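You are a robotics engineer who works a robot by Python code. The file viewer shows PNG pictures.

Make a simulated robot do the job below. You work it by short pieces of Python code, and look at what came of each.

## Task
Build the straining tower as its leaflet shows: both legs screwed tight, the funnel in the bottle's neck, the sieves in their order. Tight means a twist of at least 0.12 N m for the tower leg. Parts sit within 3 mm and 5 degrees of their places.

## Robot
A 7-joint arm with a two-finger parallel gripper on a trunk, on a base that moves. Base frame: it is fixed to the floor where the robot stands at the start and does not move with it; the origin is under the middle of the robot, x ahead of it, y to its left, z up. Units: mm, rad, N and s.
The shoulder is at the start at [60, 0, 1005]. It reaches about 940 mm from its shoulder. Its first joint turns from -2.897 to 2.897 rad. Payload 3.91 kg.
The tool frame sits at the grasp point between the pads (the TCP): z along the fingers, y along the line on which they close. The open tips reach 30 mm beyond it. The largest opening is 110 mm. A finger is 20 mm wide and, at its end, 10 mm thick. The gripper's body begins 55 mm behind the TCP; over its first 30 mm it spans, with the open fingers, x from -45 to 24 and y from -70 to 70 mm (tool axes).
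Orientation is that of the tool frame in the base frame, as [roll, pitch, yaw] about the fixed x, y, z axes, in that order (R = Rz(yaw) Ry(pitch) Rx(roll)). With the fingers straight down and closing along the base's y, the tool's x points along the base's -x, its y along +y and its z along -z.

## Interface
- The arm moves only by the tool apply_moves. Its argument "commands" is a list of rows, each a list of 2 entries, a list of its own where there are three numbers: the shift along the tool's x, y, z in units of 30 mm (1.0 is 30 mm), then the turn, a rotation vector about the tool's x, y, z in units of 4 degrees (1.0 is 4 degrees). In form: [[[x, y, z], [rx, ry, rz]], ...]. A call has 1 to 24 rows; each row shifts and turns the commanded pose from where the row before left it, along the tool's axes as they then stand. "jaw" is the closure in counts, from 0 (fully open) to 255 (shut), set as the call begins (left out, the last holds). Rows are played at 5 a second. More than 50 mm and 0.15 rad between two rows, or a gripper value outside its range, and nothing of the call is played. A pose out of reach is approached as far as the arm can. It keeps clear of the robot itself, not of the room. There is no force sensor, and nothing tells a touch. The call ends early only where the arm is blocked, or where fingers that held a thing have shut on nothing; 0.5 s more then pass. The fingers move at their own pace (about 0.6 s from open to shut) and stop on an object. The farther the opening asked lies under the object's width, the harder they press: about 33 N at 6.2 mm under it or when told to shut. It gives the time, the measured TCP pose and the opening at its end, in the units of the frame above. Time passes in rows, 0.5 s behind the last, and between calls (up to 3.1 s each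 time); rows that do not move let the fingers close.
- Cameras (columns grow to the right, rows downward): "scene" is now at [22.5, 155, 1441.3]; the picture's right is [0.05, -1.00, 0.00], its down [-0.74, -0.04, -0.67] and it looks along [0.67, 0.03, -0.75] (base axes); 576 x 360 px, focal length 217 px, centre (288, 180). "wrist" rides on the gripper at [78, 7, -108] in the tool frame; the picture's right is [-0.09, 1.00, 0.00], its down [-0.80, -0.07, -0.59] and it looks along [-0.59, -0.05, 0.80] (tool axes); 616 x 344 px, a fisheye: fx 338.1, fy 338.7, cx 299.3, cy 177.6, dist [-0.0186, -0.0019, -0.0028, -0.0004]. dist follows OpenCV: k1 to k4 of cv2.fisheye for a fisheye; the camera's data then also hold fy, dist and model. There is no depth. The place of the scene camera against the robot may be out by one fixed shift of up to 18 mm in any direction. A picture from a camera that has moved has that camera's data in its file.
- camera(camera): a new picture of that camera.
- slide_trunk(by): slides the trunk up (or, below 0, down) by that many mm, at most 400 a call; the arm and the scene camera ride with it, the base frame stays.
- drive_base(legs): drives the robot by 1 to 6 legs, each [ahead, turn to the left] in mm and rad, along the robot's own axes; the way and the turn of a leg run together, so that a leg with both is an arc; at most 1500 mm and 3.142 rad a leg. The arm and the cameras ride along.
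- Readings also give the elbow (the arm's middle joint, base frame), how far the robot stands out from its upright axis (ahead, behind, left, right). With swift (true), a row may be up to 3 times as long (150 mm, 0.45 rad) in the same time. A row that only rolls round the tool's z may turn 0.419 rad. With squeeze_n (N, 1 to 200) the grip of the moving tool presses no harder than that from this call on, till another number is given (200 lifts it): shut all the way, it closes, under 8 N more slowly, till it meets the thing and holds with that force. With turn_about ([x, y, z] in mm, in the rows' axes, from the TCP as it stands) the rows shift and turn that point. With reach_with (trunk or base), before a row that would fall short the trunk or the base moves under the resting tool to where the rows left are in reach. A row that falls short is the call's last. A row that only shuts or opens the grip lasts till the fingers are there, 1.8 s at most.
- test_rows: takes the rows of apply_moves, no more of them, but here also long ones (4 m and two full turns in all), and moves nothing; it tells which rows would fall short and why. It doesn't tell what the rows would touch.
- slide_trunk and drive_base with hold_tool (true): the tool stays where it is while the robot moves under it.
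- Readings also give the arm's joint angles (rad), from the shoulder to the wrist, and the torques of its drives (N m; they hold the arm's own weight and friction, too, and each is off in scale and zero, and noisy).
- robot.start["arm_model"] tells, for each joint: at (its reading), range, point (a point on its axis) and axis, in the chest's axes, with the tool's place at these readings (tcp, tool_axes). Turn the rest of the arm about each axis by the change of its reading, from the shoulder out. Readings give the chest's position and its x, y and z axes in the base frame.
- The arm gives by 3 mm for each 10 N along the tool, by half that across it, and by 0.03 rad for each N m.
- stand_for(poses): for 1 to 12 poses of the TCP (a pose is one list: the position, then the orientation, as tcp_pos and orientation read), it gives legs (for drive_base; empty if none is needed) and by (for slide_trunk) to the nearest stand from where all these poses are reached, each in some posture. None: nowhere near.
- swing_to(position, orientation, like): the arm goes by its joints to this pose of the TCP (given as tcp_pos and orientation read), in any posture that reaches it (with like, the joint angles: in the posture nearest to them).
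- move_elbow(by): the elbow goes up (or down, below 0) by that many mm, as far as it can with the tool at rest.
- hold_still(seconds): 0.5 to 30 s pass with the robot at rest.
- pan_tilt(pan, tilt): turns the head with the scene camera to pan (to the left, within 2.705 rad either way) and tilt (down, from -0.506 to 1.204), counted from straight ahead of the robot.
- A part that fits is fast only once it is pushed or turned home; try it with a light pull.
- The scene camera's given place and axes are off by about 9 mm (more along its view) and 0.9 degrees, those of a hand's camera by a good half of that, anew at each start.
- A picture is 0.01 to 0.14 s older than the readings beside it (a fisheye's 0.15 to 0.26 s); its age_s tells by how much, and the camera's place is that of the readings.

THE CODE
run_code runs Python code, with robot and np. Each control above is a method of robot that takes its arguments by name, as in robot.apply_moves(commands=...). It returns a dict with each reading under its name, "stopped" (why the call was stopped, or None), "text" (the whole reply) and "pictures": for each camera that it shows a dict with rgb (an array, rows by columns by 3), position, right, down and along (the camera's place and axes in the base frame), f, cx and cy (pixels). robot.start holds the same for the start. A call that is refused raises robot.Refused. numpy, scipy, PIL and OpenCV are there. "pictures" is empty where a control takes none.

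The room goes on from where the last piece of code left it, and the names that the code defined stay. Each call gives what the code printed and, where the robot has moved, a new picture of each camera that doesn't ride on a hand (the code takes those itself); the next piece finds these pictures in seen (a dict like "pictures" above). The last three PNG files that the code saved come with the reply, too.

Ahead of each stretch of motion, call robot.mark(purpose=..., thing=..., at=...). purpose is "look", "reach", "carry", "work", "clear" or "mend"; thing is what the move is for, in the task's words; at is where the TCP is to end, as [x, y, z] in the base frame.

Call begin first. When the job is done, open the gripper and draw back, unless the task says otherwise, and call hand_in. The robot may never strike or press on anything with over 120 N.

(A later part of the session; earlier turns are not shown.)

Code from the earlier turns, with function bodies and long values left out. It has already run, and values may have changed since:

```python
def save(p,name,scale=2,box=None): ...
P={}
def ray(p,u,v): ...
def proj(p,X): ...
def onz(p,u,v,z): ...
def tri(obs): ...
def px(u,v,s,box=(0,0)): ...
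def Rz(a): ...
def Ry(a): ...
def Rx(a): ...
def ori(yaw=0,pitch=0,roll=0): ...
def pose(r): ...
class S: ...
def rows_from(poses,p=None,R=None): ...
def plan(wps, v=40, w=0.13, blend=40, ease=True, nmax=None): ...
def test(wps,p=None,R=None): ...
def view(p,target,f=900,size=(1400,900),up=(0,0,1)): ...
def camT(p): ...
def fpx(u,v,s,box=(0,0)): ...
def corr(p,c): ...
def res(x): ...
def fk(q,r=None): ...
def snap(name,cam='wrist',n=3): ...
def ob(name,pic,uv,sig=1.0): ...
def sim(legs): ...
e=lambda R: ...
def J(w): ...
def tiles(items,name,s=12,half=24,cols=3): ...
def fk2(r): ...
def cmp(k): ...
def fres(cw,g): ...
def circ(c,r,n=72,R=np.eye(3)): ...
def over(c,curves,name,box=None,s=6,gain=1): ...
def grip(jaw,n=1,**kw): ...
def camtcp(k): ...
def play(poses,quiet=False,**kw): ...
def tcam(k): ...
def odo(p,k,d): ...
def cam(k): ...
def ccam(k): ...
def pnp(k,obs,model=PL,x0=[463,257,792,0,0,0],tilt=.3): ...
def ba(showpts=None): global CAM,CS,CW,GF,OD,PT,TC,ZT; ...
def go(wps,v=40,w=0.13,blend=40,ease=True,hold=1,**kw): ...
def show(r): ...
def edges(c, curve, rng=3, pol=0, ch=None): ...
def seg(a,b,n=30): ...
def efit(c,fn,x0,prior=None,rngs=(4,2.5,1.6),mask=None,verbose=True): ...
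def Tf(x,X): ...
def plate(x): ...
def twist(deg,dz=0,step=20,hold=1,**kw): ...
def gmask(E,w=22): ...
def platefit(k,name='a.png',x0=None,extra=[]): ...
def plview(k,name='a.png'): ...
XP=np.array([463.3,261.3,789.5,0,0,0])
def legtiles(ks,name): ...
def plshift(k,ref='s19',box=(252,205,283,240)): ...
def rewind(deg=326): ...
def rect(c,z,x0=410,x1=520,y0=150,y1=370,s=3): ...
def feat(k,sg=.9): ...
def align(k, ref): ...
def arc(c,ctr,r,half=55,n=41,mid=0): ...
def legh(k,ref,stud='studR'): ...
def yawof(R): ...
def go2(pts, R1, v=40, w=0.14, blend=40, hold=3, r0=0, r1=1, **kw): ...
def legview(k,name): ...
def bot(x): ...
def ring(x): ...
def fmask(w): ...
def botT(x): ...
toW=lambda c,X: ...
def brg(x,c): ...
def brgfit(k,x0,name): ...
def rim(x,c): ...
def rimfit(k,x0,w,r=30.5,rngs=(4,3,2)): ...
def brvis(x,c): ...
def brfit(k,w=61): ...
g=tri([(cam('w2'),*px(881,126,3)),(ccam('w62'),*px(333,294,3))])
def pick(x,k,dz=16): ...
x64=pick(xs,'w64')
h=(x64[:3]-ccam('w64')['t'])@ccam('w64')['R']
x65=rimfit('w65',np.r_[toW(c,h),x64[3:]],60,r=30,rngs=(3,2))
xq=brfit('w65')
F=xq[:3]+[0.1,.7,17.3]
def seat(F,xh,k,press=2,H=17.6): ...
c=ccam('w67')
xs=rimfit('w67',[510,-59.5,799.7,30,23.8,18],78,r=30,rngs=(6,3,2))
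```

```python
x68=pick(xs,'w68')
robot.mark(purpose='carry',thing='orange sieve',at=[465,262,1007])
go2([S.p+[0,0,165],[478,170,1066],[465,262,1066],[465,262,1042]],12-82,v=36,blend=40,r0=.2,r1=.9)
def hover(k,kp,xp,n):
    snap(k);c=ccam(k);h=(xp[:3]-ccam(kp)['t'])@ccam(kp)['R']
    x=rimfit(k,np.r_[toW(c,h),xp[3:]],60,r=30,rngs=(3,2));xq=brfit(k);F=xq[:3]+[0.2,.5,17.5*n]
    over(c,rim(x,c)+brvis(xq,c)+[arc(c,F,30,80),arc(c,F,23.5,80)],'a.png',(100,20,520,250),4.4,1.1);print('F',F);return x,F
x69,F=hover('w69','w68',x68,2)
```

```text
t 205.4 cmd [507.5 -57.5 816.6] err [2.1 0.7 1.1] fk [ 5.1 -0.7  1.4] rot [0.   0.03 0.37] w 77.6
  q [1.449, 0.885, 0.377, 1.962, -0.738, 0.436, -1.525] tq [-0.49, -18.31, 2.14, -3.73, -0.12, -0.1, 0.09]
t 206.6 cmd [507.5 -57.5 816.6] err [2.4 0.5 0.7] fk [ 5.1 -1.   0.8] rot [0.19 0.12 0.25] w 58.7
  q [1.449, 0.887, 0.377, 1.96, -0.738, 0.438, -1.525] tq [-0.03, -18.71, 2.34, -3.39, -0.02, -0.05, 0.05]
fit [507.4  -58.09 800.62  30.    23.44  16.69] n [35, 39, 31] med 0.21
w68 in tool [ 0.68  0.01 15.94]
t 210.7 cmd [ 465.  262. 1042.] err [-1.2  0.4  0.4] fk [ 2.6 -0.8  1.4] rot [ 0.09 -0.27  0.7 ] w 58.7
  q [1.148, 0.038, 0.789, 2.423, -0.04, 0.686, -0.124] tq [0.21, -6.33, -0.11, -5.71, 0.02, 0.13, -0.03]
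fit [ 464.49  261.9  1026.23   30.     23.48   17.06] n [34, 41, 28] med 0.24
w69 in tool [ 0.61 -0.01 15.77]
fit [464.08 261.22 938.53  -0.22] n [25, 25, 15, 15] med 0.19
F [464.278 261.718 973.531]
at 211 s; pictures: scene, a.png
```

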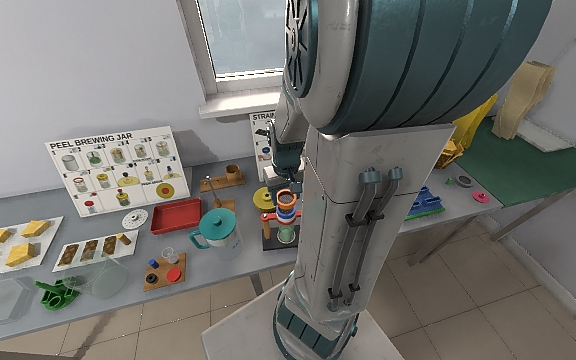

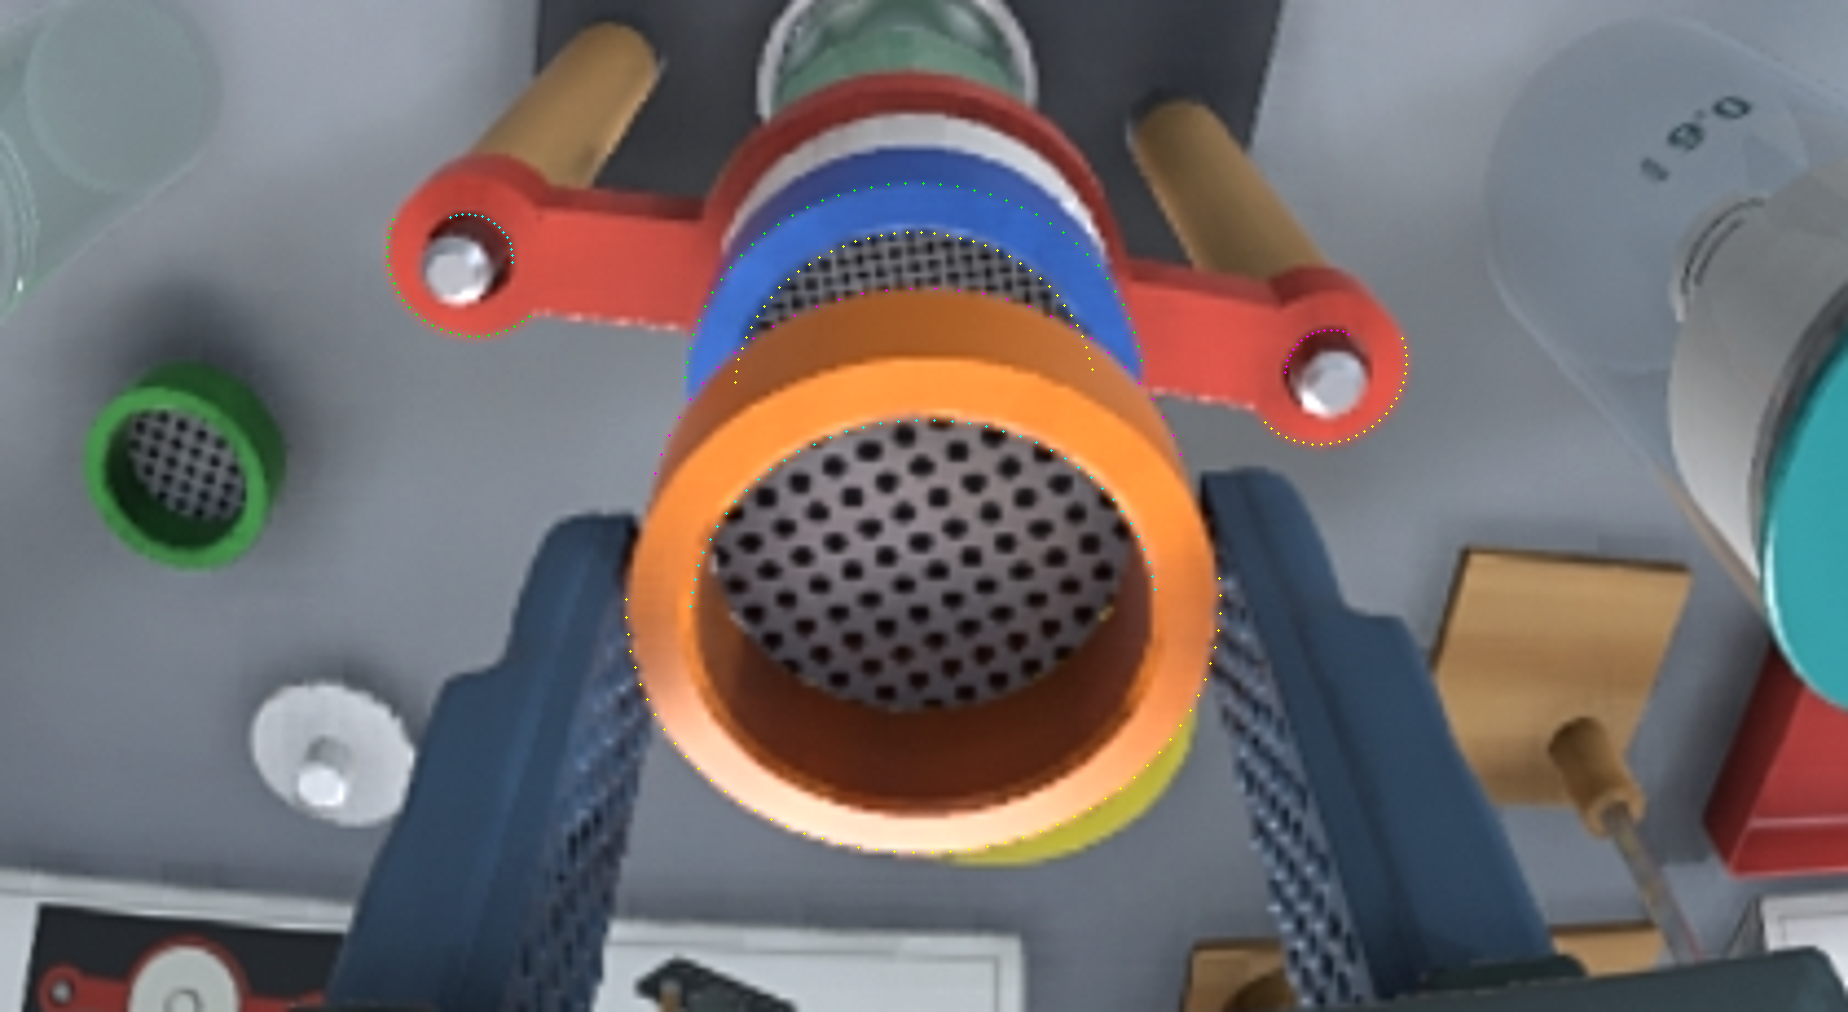

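```python
x70=seat(F,x69,'w70')
```

```text
t 213.0 cmd [ 464.8  261.8 1004.9] err [-1.   0.4  3.7] fk [ 2.5 -0.   3.1] rot [0.08 0.08 0.18] w 58.7
  q [1.147, 0.168, 0.824, 2.459, -0.22, 0.579, 0.065] tq [0.05, -5.86, 0.38, -4.21, -0.06, -0.48, 0.02]
fit [464.16 261.72 989.    30.    23.37  16.86] n [35, 41, 30] med 0.19
w70 in tool [ 0.64 -0.01 15.9 ]
fit [464.65 261.34 935.92  -0.25] n [25, 13, 15, 14] med 0.19
over bridge [-0.489  0.373 53.075]
at 213 s; pictures: scene, a.png
```

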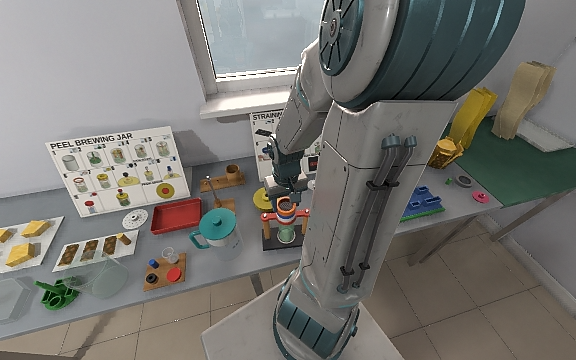

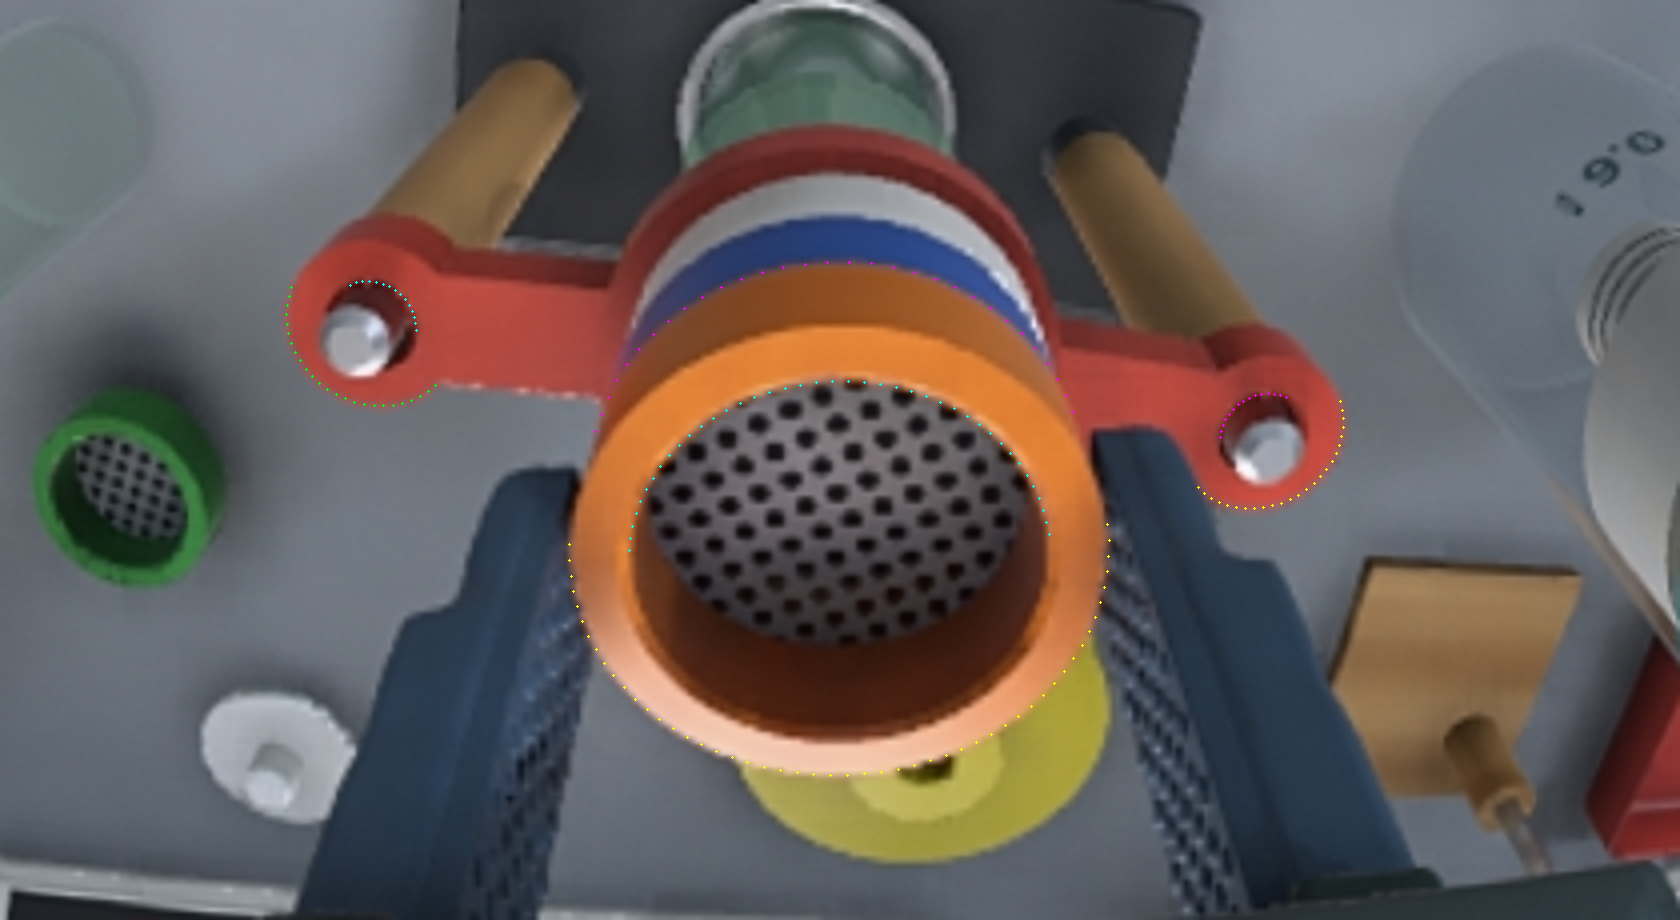

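```python
robot.mark(purpose='clear',thing='orange sieve',at=[465,262,1050])
play([(S.p,S.R),(S.p+[0,0,2],S.R)],jaw=J(78))
robot.mark(purpose='reach',thing='green sieve',at=[592.5,68.5,816])
go2([S.p+[0,0,46],[520,185,1040],[592.5,68.5,950],[592.5,68.5,868]],42-12,blend=30,r0=.15,r1=.85)
snap('w71');c=ccam('w71')
xs=rimfit('w71',[592.5,68.5,800,30,23.6,17.6],78,r=30,rngs=(6,3,2))
over(c,rim(xs,c)+[circ(g[0],33)],'a.png',None,2.5,1.1);print('glass in tool',(g[0]-c['t'])@c['R'])
```

```text
t 214.0 cmd [ 464.8  261.8 1006.9] err [0.  1.1 0.4] fk [ 2.7 -0.9  0.6] rot [0.08 0.08 0.18] w 77.7
  q [1.145, 0.169, 0.82, 2.459, -0.223, 0.578, 0.068] tq [0.13, -7.5, 0.83, -5.15, 0.03, 0.02, 0.0]
t 217.0 cmd [592.5  68.5 868. ] err [1.4 0.8 0.7] fk [ 4.1 -0.6  0.6] rot [ 0.14 -0.1   0.38] w 77.7
  q [1.21, 0.798, 0.497, 1.97, -0.703, 0.552, -0.536] tq [-0.04, -18.51, 2.91, -3.58, 0.0, 0.0, 0.1]
fit [590.11  67.2  800.14  30.    23.42  -1.03] n [51, 31, 31] med 0.19
w71 in tool [ 2.76  0.54 67.86]
glass in tool [ 94.612  59.846 -13.448]
at 217 s; pictures: scene, a.png
```

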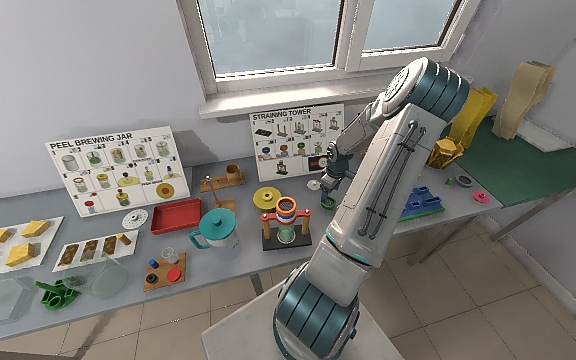

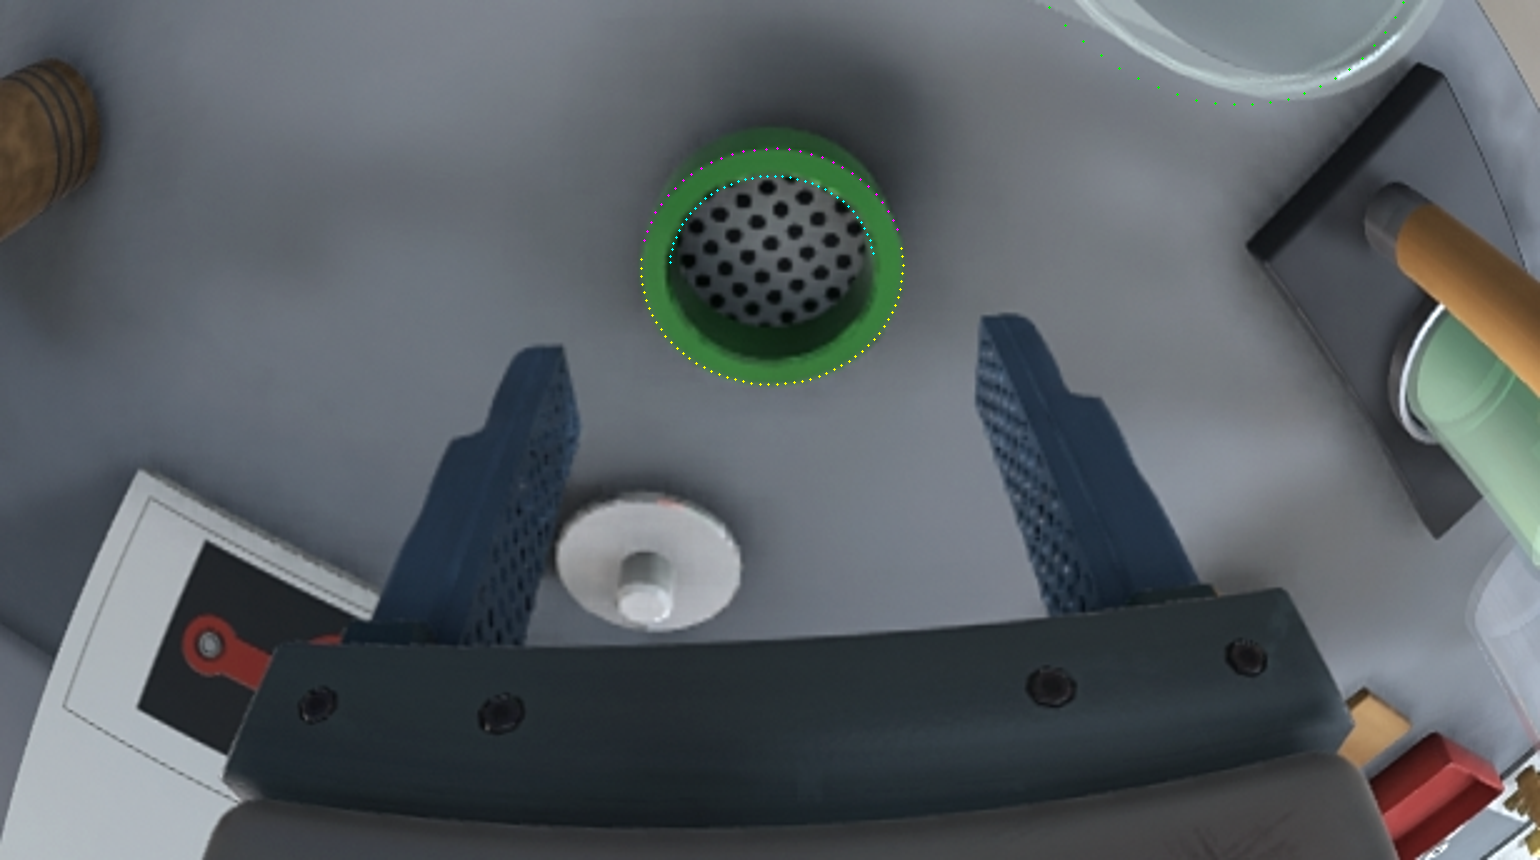

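```python
xs[5]=17.5
x72=pick(xs,'w72')
robot.mark(purpose='carry',thing='green sieve',at=[465,262,1025])
go2([S.p+[0,0,130],[512,190,1082],[465,262,1082],[465,262,1059]],8-42,v=36,blend=40,r0=.25,r1=.9)
x73,F=hover('w73','w72',x72,3)
```

```text
t 218.3 cmd [590.1  67.2 816.1] err [1.5 0.3 2.2] fk [ 4.1 -0.5  0.9] rot [ 0.14 -0.1   0.38] w 77.7
  q [1.143, 0.897, 0.401, 1.95, -0.766, 0.452, -0.483] tq [-0.57, -19.56, 2.41, -3.27, -0.09, -0.06, 0.09]
t 219.5 cmd [590.1  67.2 816.1] err [1.7 0.3 2.2] fk [4.4 0.4 0.9] rot [ 0.14 -0.1   0.38] w 58.7
  q [1.141, 0.897, 0.401, 1.95, -0.766, 0.452, -0.483] tq [-0.11, -18.96, 2.67, -3.3, -0.03, -0.03, 0.04]
fit [590.28  67.42 800.26  30.    23.32  16.98] n [36, 35, 31] med 0.21
w72 in tool [-0.24  0.02 15.87]
t 223.0 cmd [ 465.  262. 1059.] err [-1.7  0.5 -0.8] fk [2.6 0.7 0.5] rot [-0.19 -0.14  0.4 ] w 58.7
  q [1.218, -0.01, 0.852, 2.4, 0.005, 0.745, -0.093] tq [0.03, -4.86, -0.45, -6.25, 0.03, 0.12, -0.01]
fit [ 465.6   261.97 1043.02   30.     23.53   18.05] n [36, 39, 29] med 0.23
w73 in tool [-0.55 -0.06 15.98]
fit [464.09 260.34 939.12  -0.24] n [25, 25, 15, 15] med 0.2
F [464.294 260.842 991.622]
at 223 s; pictures: scene, a.png
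```

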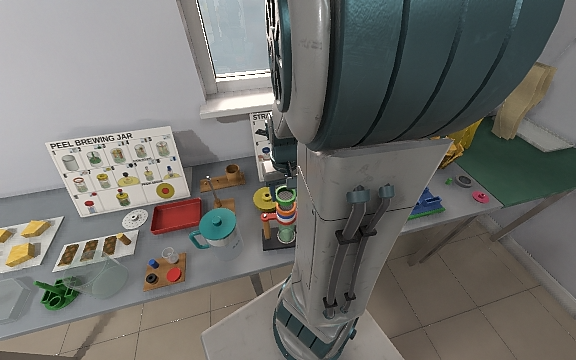

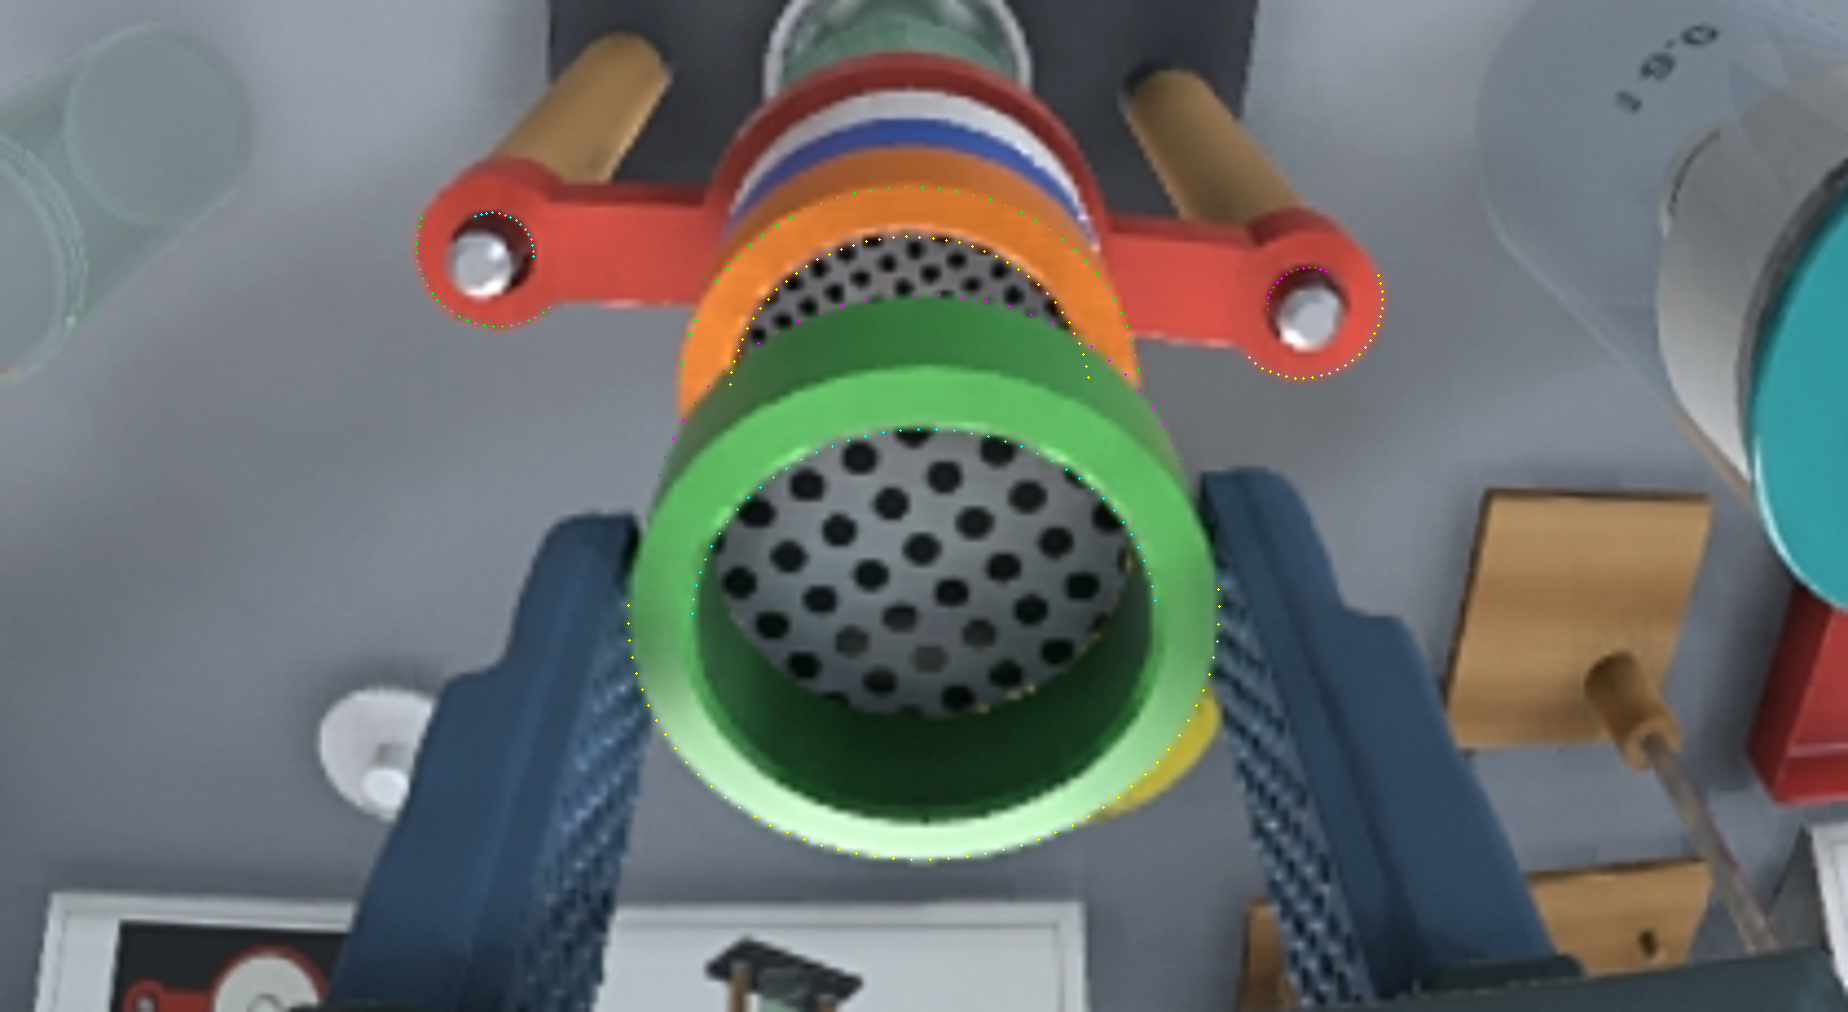

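```python
x74=seat(F+[0,.3,0],x73,'w74')
print('lid knob',tri([(ccam('w71'),*px(644,603,2.5)),(ccam('w63'),*px(1570,556,3))]))
```

```text
t 225.3 cmd [ 463.7  261.2 1023.2] err [-0.4  0.7  2.5] fk [3.8 0.1 2.5] rot [-0.28 -0.27  0.4 ] w 58.7
  q [1.243, 0.112, 0.913, 2.443, -0.157, 0.632, 0.073] tq [0.0, -4.98, 0.46, -4.14, 0.1, -0.08, 0.01]
fit [ 463.27  260.95 1008.3    30.     23.13   16.77] n [36, 40, 31] med 0.23
w74 in tool [ 0.51 -0.08 14.9 ]
fit [463.81 260.78 936.61  -0.31] n [25, 21, 15, 15] med 0.18
over bridge [-0.54   0.166 71.691]
lid knob (array([699.569, 102.876, 801.681]), [1.4, 1.4])
at 225 s; pictures: scene, a.png
```

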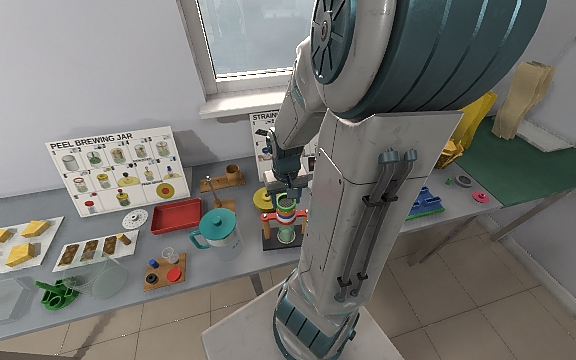

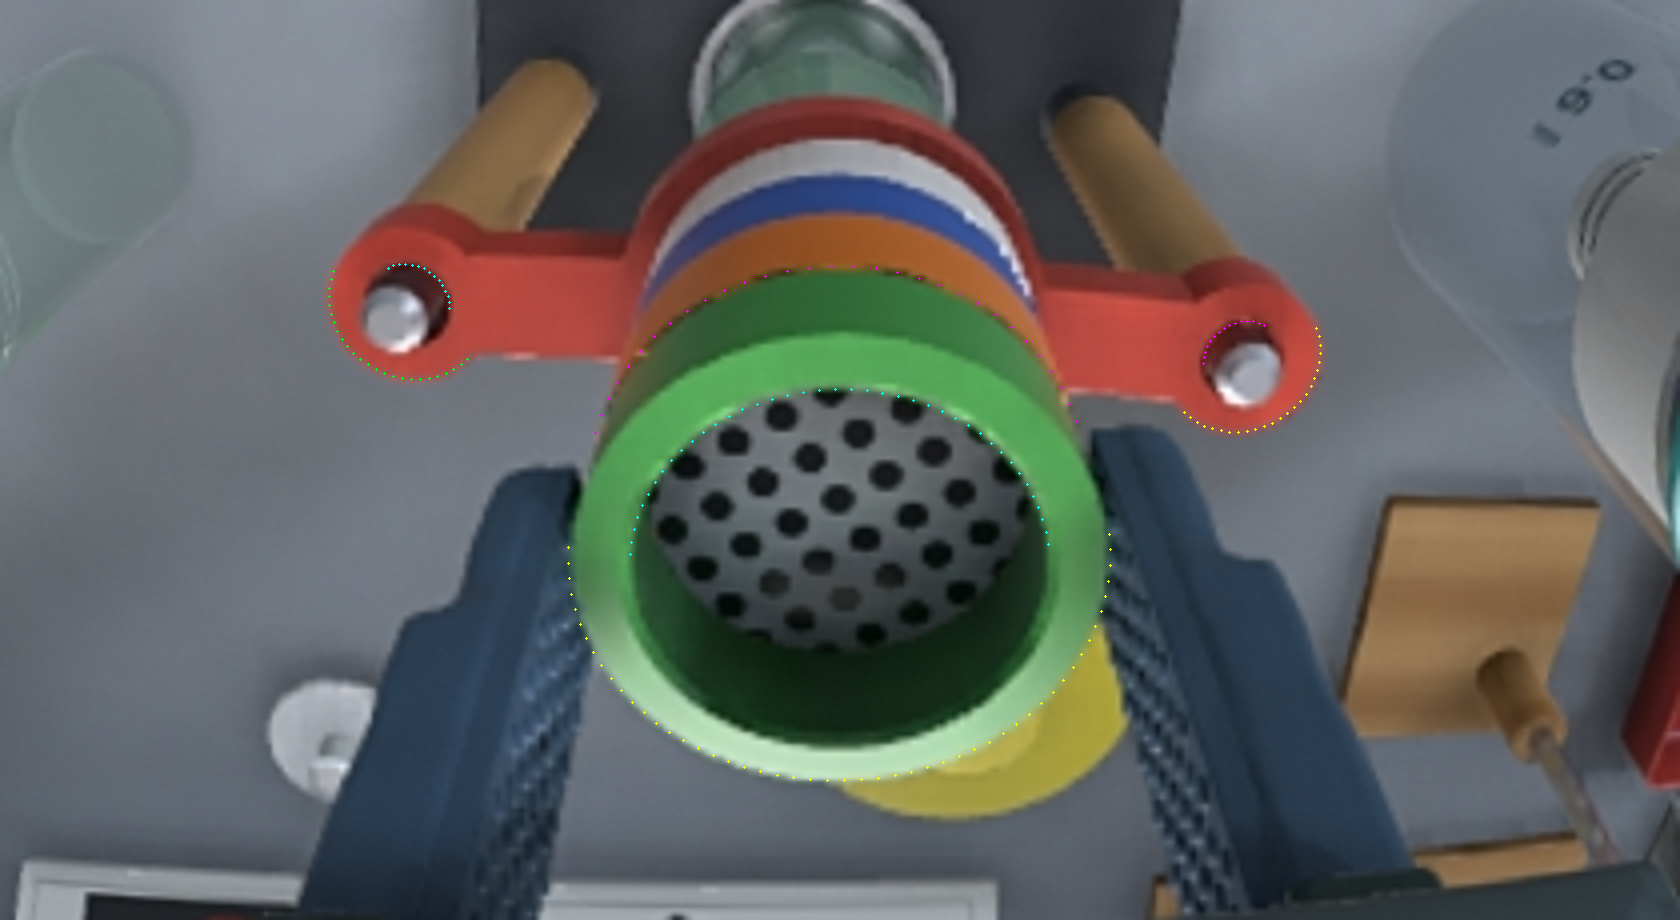

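```python
robot.mark(purpose='clear',thing='green sieve',at=[464,261,1068])
play([(S.p,S.R),(S.p+[0,0,2],S.R)],jaw=J(76))
robot.mark(purpose='reach',thing='lid',at=[700,103,817])
go2([S.p+[0,0,46],[545,207,1055],[700,103,925],[700,103,868]],0,blend=30)
snap('w75');c=ccam('w75')
def lid(x,c): return [arc(c,x[:3],x[3],95,51,180),arc(c,x[:3]-[0,0,x[4]],x[3],65,31,0)]
def lidfit(k,x0,w,rngs=(6,3,2)):
    c=ccam(k);x=efit(c,lambda x:lid(x,c),x0,prior=lambda x:np.r_[(x[3]-30)/.05,(x[4]-3.5)/1],mask=fmask(w),rngs=rngs);print(k,'in tool',((x[:3]-c['t'])@c['R']).round(2));return x
xl=lidfit('w75',[700,103,786,30,3.5],76)
over(c,lid(xl,c)+[circ(xl[:3],9),circ(xl[:3]+[0,0,17],9)],'a.png',(220,30,400,180),7,1.0)
```

```text
t 226.3 cmd [ 463.7  261.2 1025.2] err [-0.5  0.9  0.3] fk [3.  0.1 0.7] rot [-0.28 -0.27  0.4 ] w 75.6
  q [1.243, 0.108, 0.913, 2.445, -0.155, 0.632, 0.072] tq [0.41, -6.21, 0.57, -5.04, 0.03, 0.04, 0.03]
t 229.7 cmd [700. 103. 868.] err [-0.1  2.7 -0.5] fk [3.1 1.4 1. ] rot [-0.19 -0.14  0.4 ] w 75.6
  q [1.033, 0.942, 0.515, 1.632, -0.637, 0.738, 0.066] tq [-0.04, -20.32, 3.63, -5.09, -0.06, -0.1, -0.01]
fit [703.75 102.71 782.53  30.     2.99] n [51, 31] med 0.19
w75 in tool [-3.53 -0.61 85.48]
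at 230 s; pictures: scene, a.png
```

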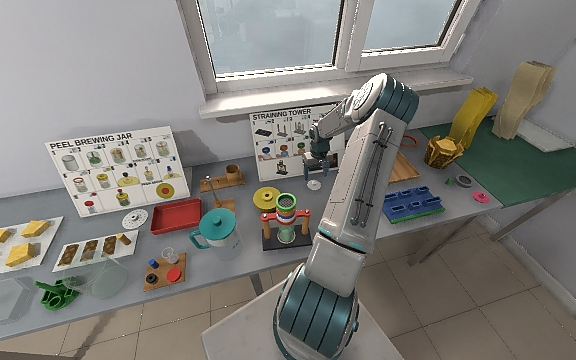

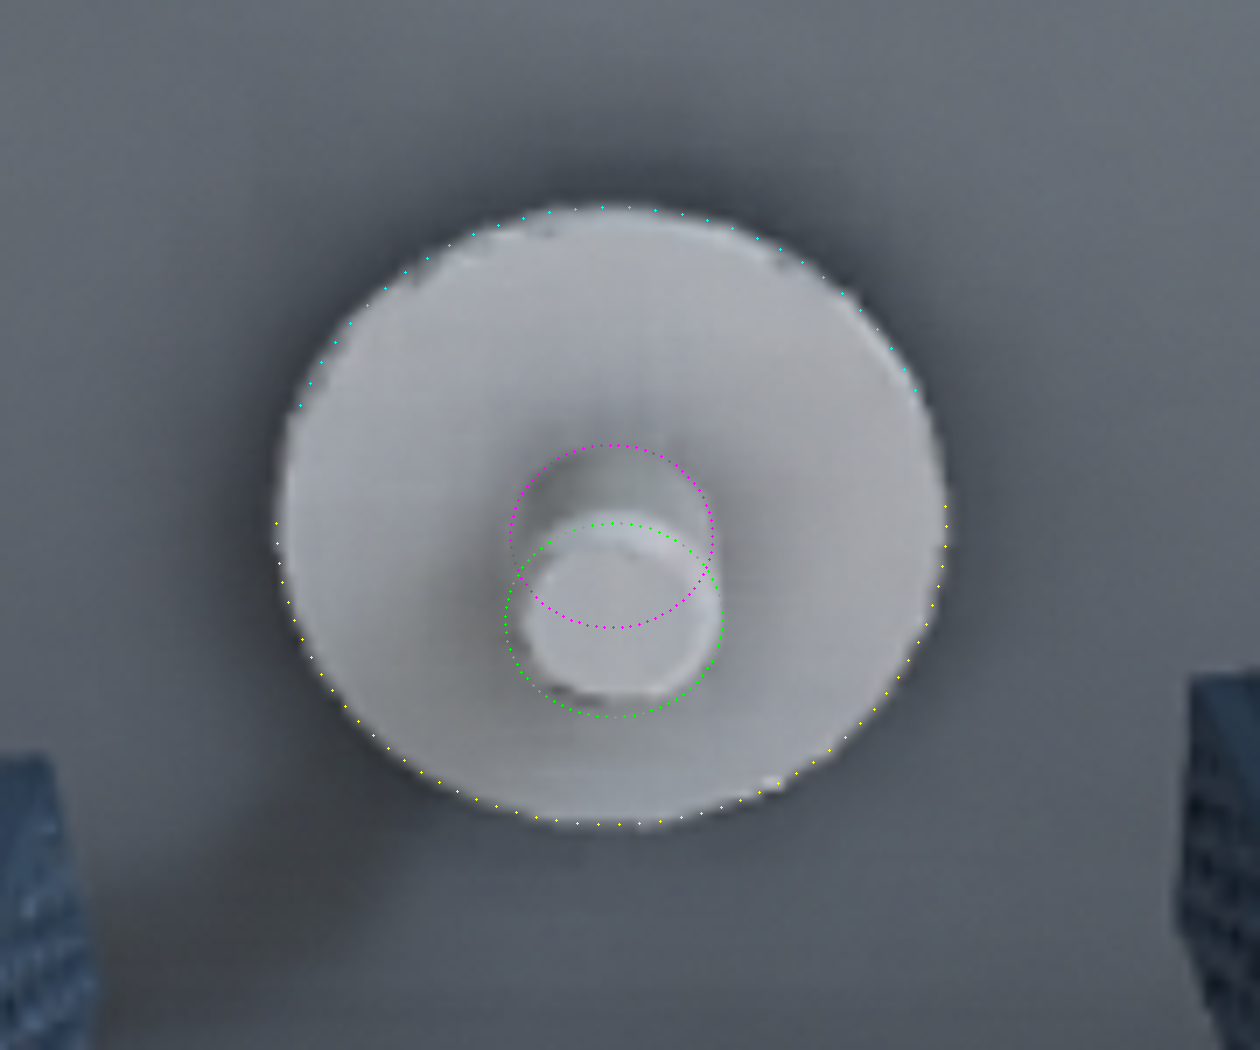

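```python
go([([703.2,102.6,842],S.R),([703.2,102.6,816.3],S.R)],v=16,blend=10,hold=0,jaw=J(38))
grip(255,n=4);snap('w76');assert 14<S.last['width']<21
x76=lidfit('w76',xl,18)
robot.mark(purpose='carry',thing='lid',at=[464,261.3,1045])
go2([S.p+[0,0,70],[540,212,1092],[464,261.3,1092],[464,261.3,1072]],0,v=36,blend=40)
snap('w77');c=ccam('w77');h=(x76[:3]-ccam('w76')['t'])@ccam('w76')['R']
x77=lidfit('w77',np.r_[toW(c,h),x76[3:]],18,rngs=(3,2));xq=brfit('w77',18);F=xq[:3]+[-.2,.3,70.5]
over(c,lid(x77,c)+brvis(xq,c)+[arc(c,F,30,80),arc(c,F,23.5,80)],'a.png',(100,10,520,240),4.4,1.0);print(F)
```

```text
t 231.1 cmd [703.2 102.6 816.3] err [-0.3  1.9  0.6] fk [3.9 1.7 0.8] rot [-0.08 -0.07  0.4 ] w 37.7
  q [0.991, 1.042, 0.459, 1.588, -0.667, 0.672, 0.08] tq [-0.47, -20.99, 3.17, -4.97, -0.11, -0.08, 0.11]
t 232.3 cmd [703.2 102.6 816.3] err [-0.2  1.9  0.1] fk [ 3.7  1.8 -0. ] rot [-0.07 -0.13  0.4 ] w 16.3
  q [0.991, 1.044, 0.459, 1.587, -0.667, 0.672, 0.08] tq [-0.32, -21.56, 3.57, -4.53, 0.0, 0.0, 0.04]
fit [702.24 102.53 784.08  30.     2.87] n [15, 31] med 0.28
w76 in tool [ 0.99  0.13 32.22]
t 236.0 cmd [ 464.   261.3 1072. ] err [-1.1  2.2  0.2] fk [1.8 0.8 0.2] rot [-0.08 -0.07  0.4 ] w 16.3
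  q [1.286, -0.059, 0.897, 2.386, 0.061, 0.792, -0.157] tq [0.07, -3.53, -0.7, -6.51, -0.03, 0.11, 0.05]
fit [ 462.81  261.13 1040.4    30.      3.35] n [15, 30] med 0.16
w77 in tool [ 1.24  0.07 31.6 ]
fit [464.96 259.95 939.58  -0.33] n [25, 25, 15, 15] med 0.2
[ 464.763  260.255 1010.077]
at 236 s; pictures: scene, a.png
```

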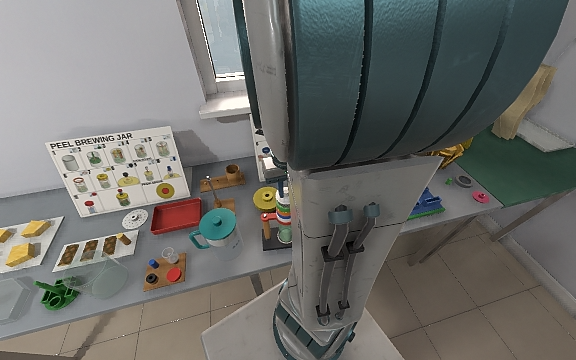

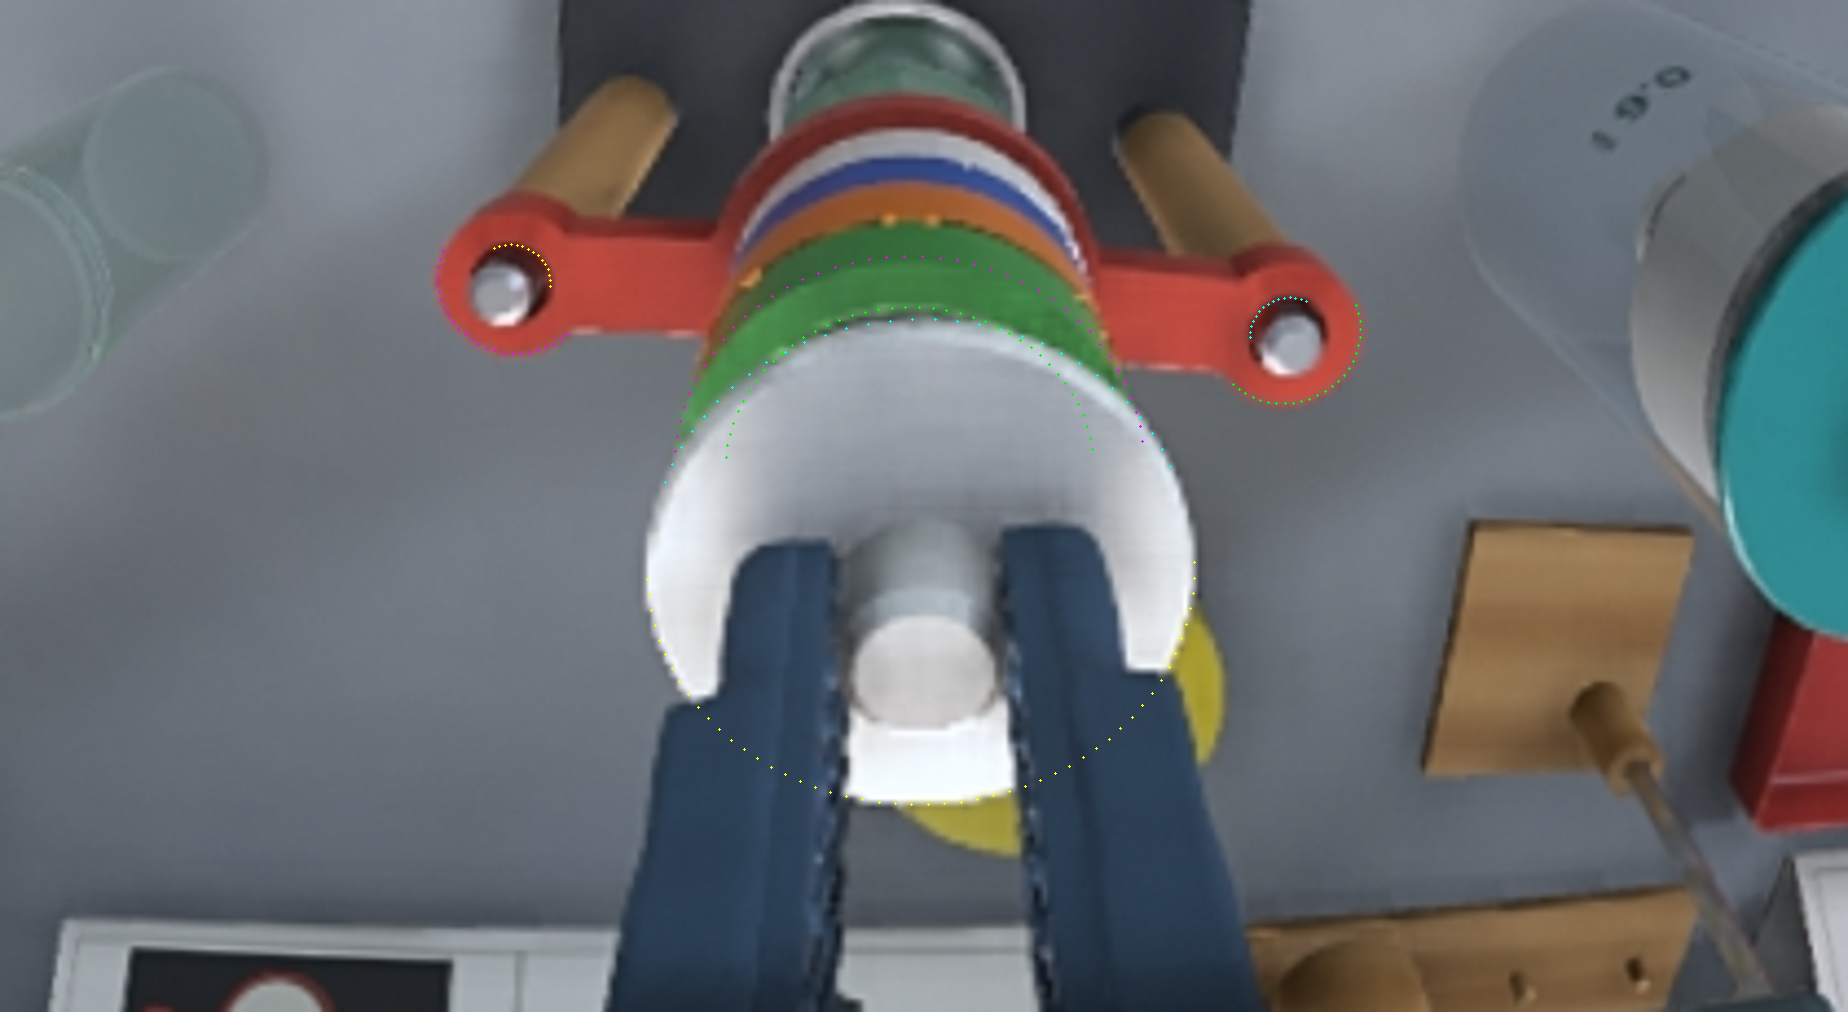

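```python
play([(np.array([465.8,260.5,z]),S.R) for z in [1064,1057,1053,1050,1047.5,1045,1042.7,1042.7,1042.7,1042.7]])
snap('w78');c=ccam('w78')
x78=lidfit('w78',np.r_[toW(c,h),x76[3:]],18,rngs=(3,2));xq=brfit('w78',18);print(x78[:3]-xq[:3])
over(c,lid(x78,c)+brvis(xq,c),'a.png',(100,10,520,240),4.4,1.0)
```

```text
t 238.1 cmd [ 465.8  260.5 1042.7] err [0.  2.  0.9] fk [2.7 0.3 1.2] rot [-0.08 -0.07  0.4 ] w 16.3
  q [1.262, 0.051, 0.909, 2.416, -0.063, 0.696, -0.026] tq [-0.23, -4.59, 0.08, -4.74, -0.02, -0.1, 0.06]
fit [ 464.64  260.32 1011.01   30.      3.35] n [15, 28] med 0.19
w78 in tool [ 1.2   0.03 31.68]
fit [463.49 260.58 937.83  -0.32] n [25, 25, 15, 15] med 0.19
[ 1.144 -0.256 73.18 ]
at 238 s; pictures: scene, a.png
```

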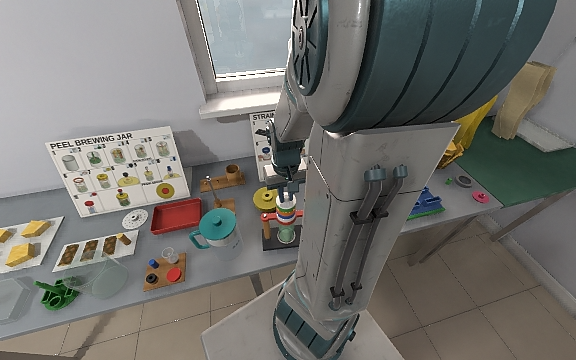

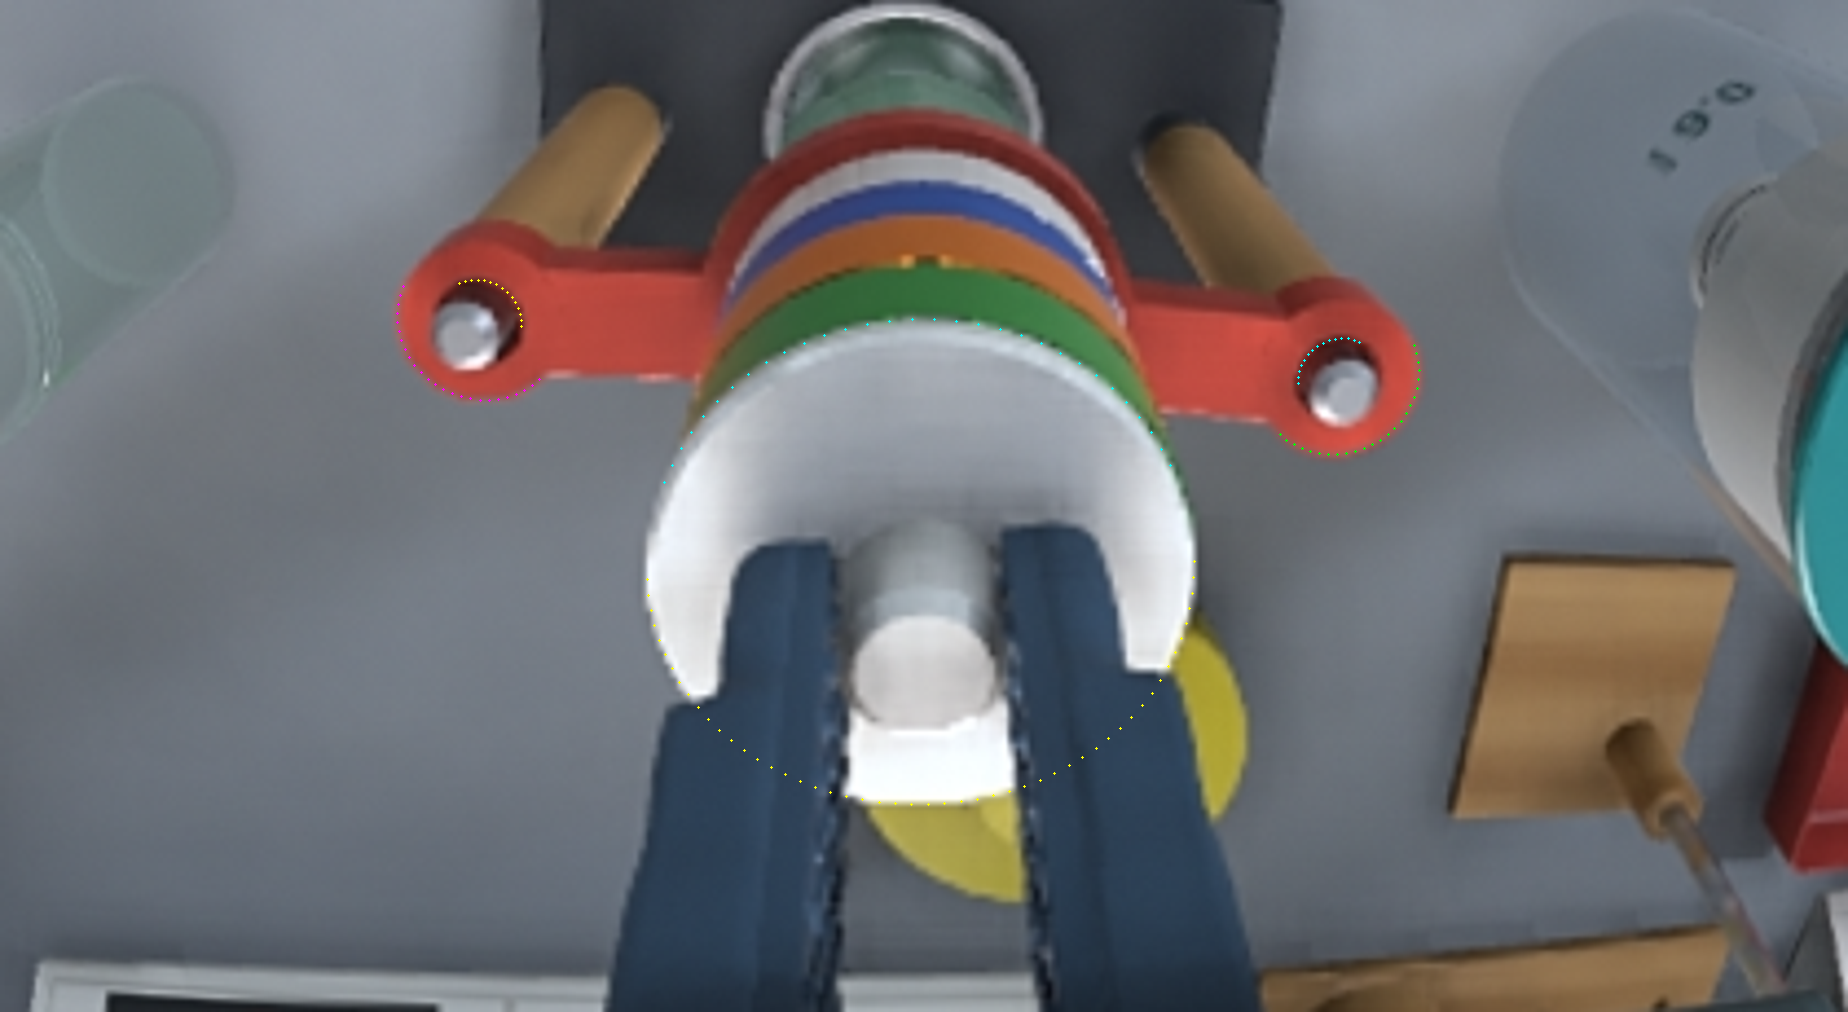

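```python
robot.mark(purpose='clear',thing='lid',at=[455,90,1110])
grip(0,n=2)
go2([S.p+[0,0,50],[455,90,1110]],0,blend=25)
snap('w79');snap('s79','scene');c=ccam('w79')
xq=brfit('w79',110);x79=lidfit('w79',np.r_[xq[:3]+[0,0,73.2],30,3.3],110,rngs=(3,2));print(x79[:3]-xq[:3])
over(c,[arc(c,xq[:3]+[0,0,17.55*i],30,75,25) for i in range(5)]+plate(XP),'a.png',None,3,1.1)
save(P['s79'],'b.png',12,(245,180,335,262));save(P['s79'],'c.png',3)
```

```text
t 239.3 cmd [ 465.8  260.5 1042.7] err [-0.3  1.6  0.9] fk [2.9 0.4 0.9] rot [-0.03 -0.    0.4 ] w 109.2
  q [1.262, 0.052, 0.909, 2.416, -0.063, 0.695, -0.026] tq [-0.06, -5.23, 0.13, -5.79, -0.04, 0.01, 0.06]
t 241.4 cmd [ 455.   90. 1110.] err [ 0.7 -0.4  0.4] fk [ 4.2 -0.8  0.8] rot [0.09 0.01 0.4 ] w 109.2
  q [1.52, -0.028, 0.597, 2.238, 0.021, 0.927, -0.656] tq [-0.51, -6.87, 0.12, -6.54, -0.07, -0.09, 0.08]
fit [466.99 262.78 931.32  -2.07] n [15, 15, 15, 3] med 0.25
fit [ 465.22  259.34 1012.73   30.      3.34] n [51, 31] med 0.09
w79 in tool [-34.76 165.91  97.49]
[-1.766 -3.449 81.406]
at 241 s; pictures: scene, a.png, b.png, c.png
```

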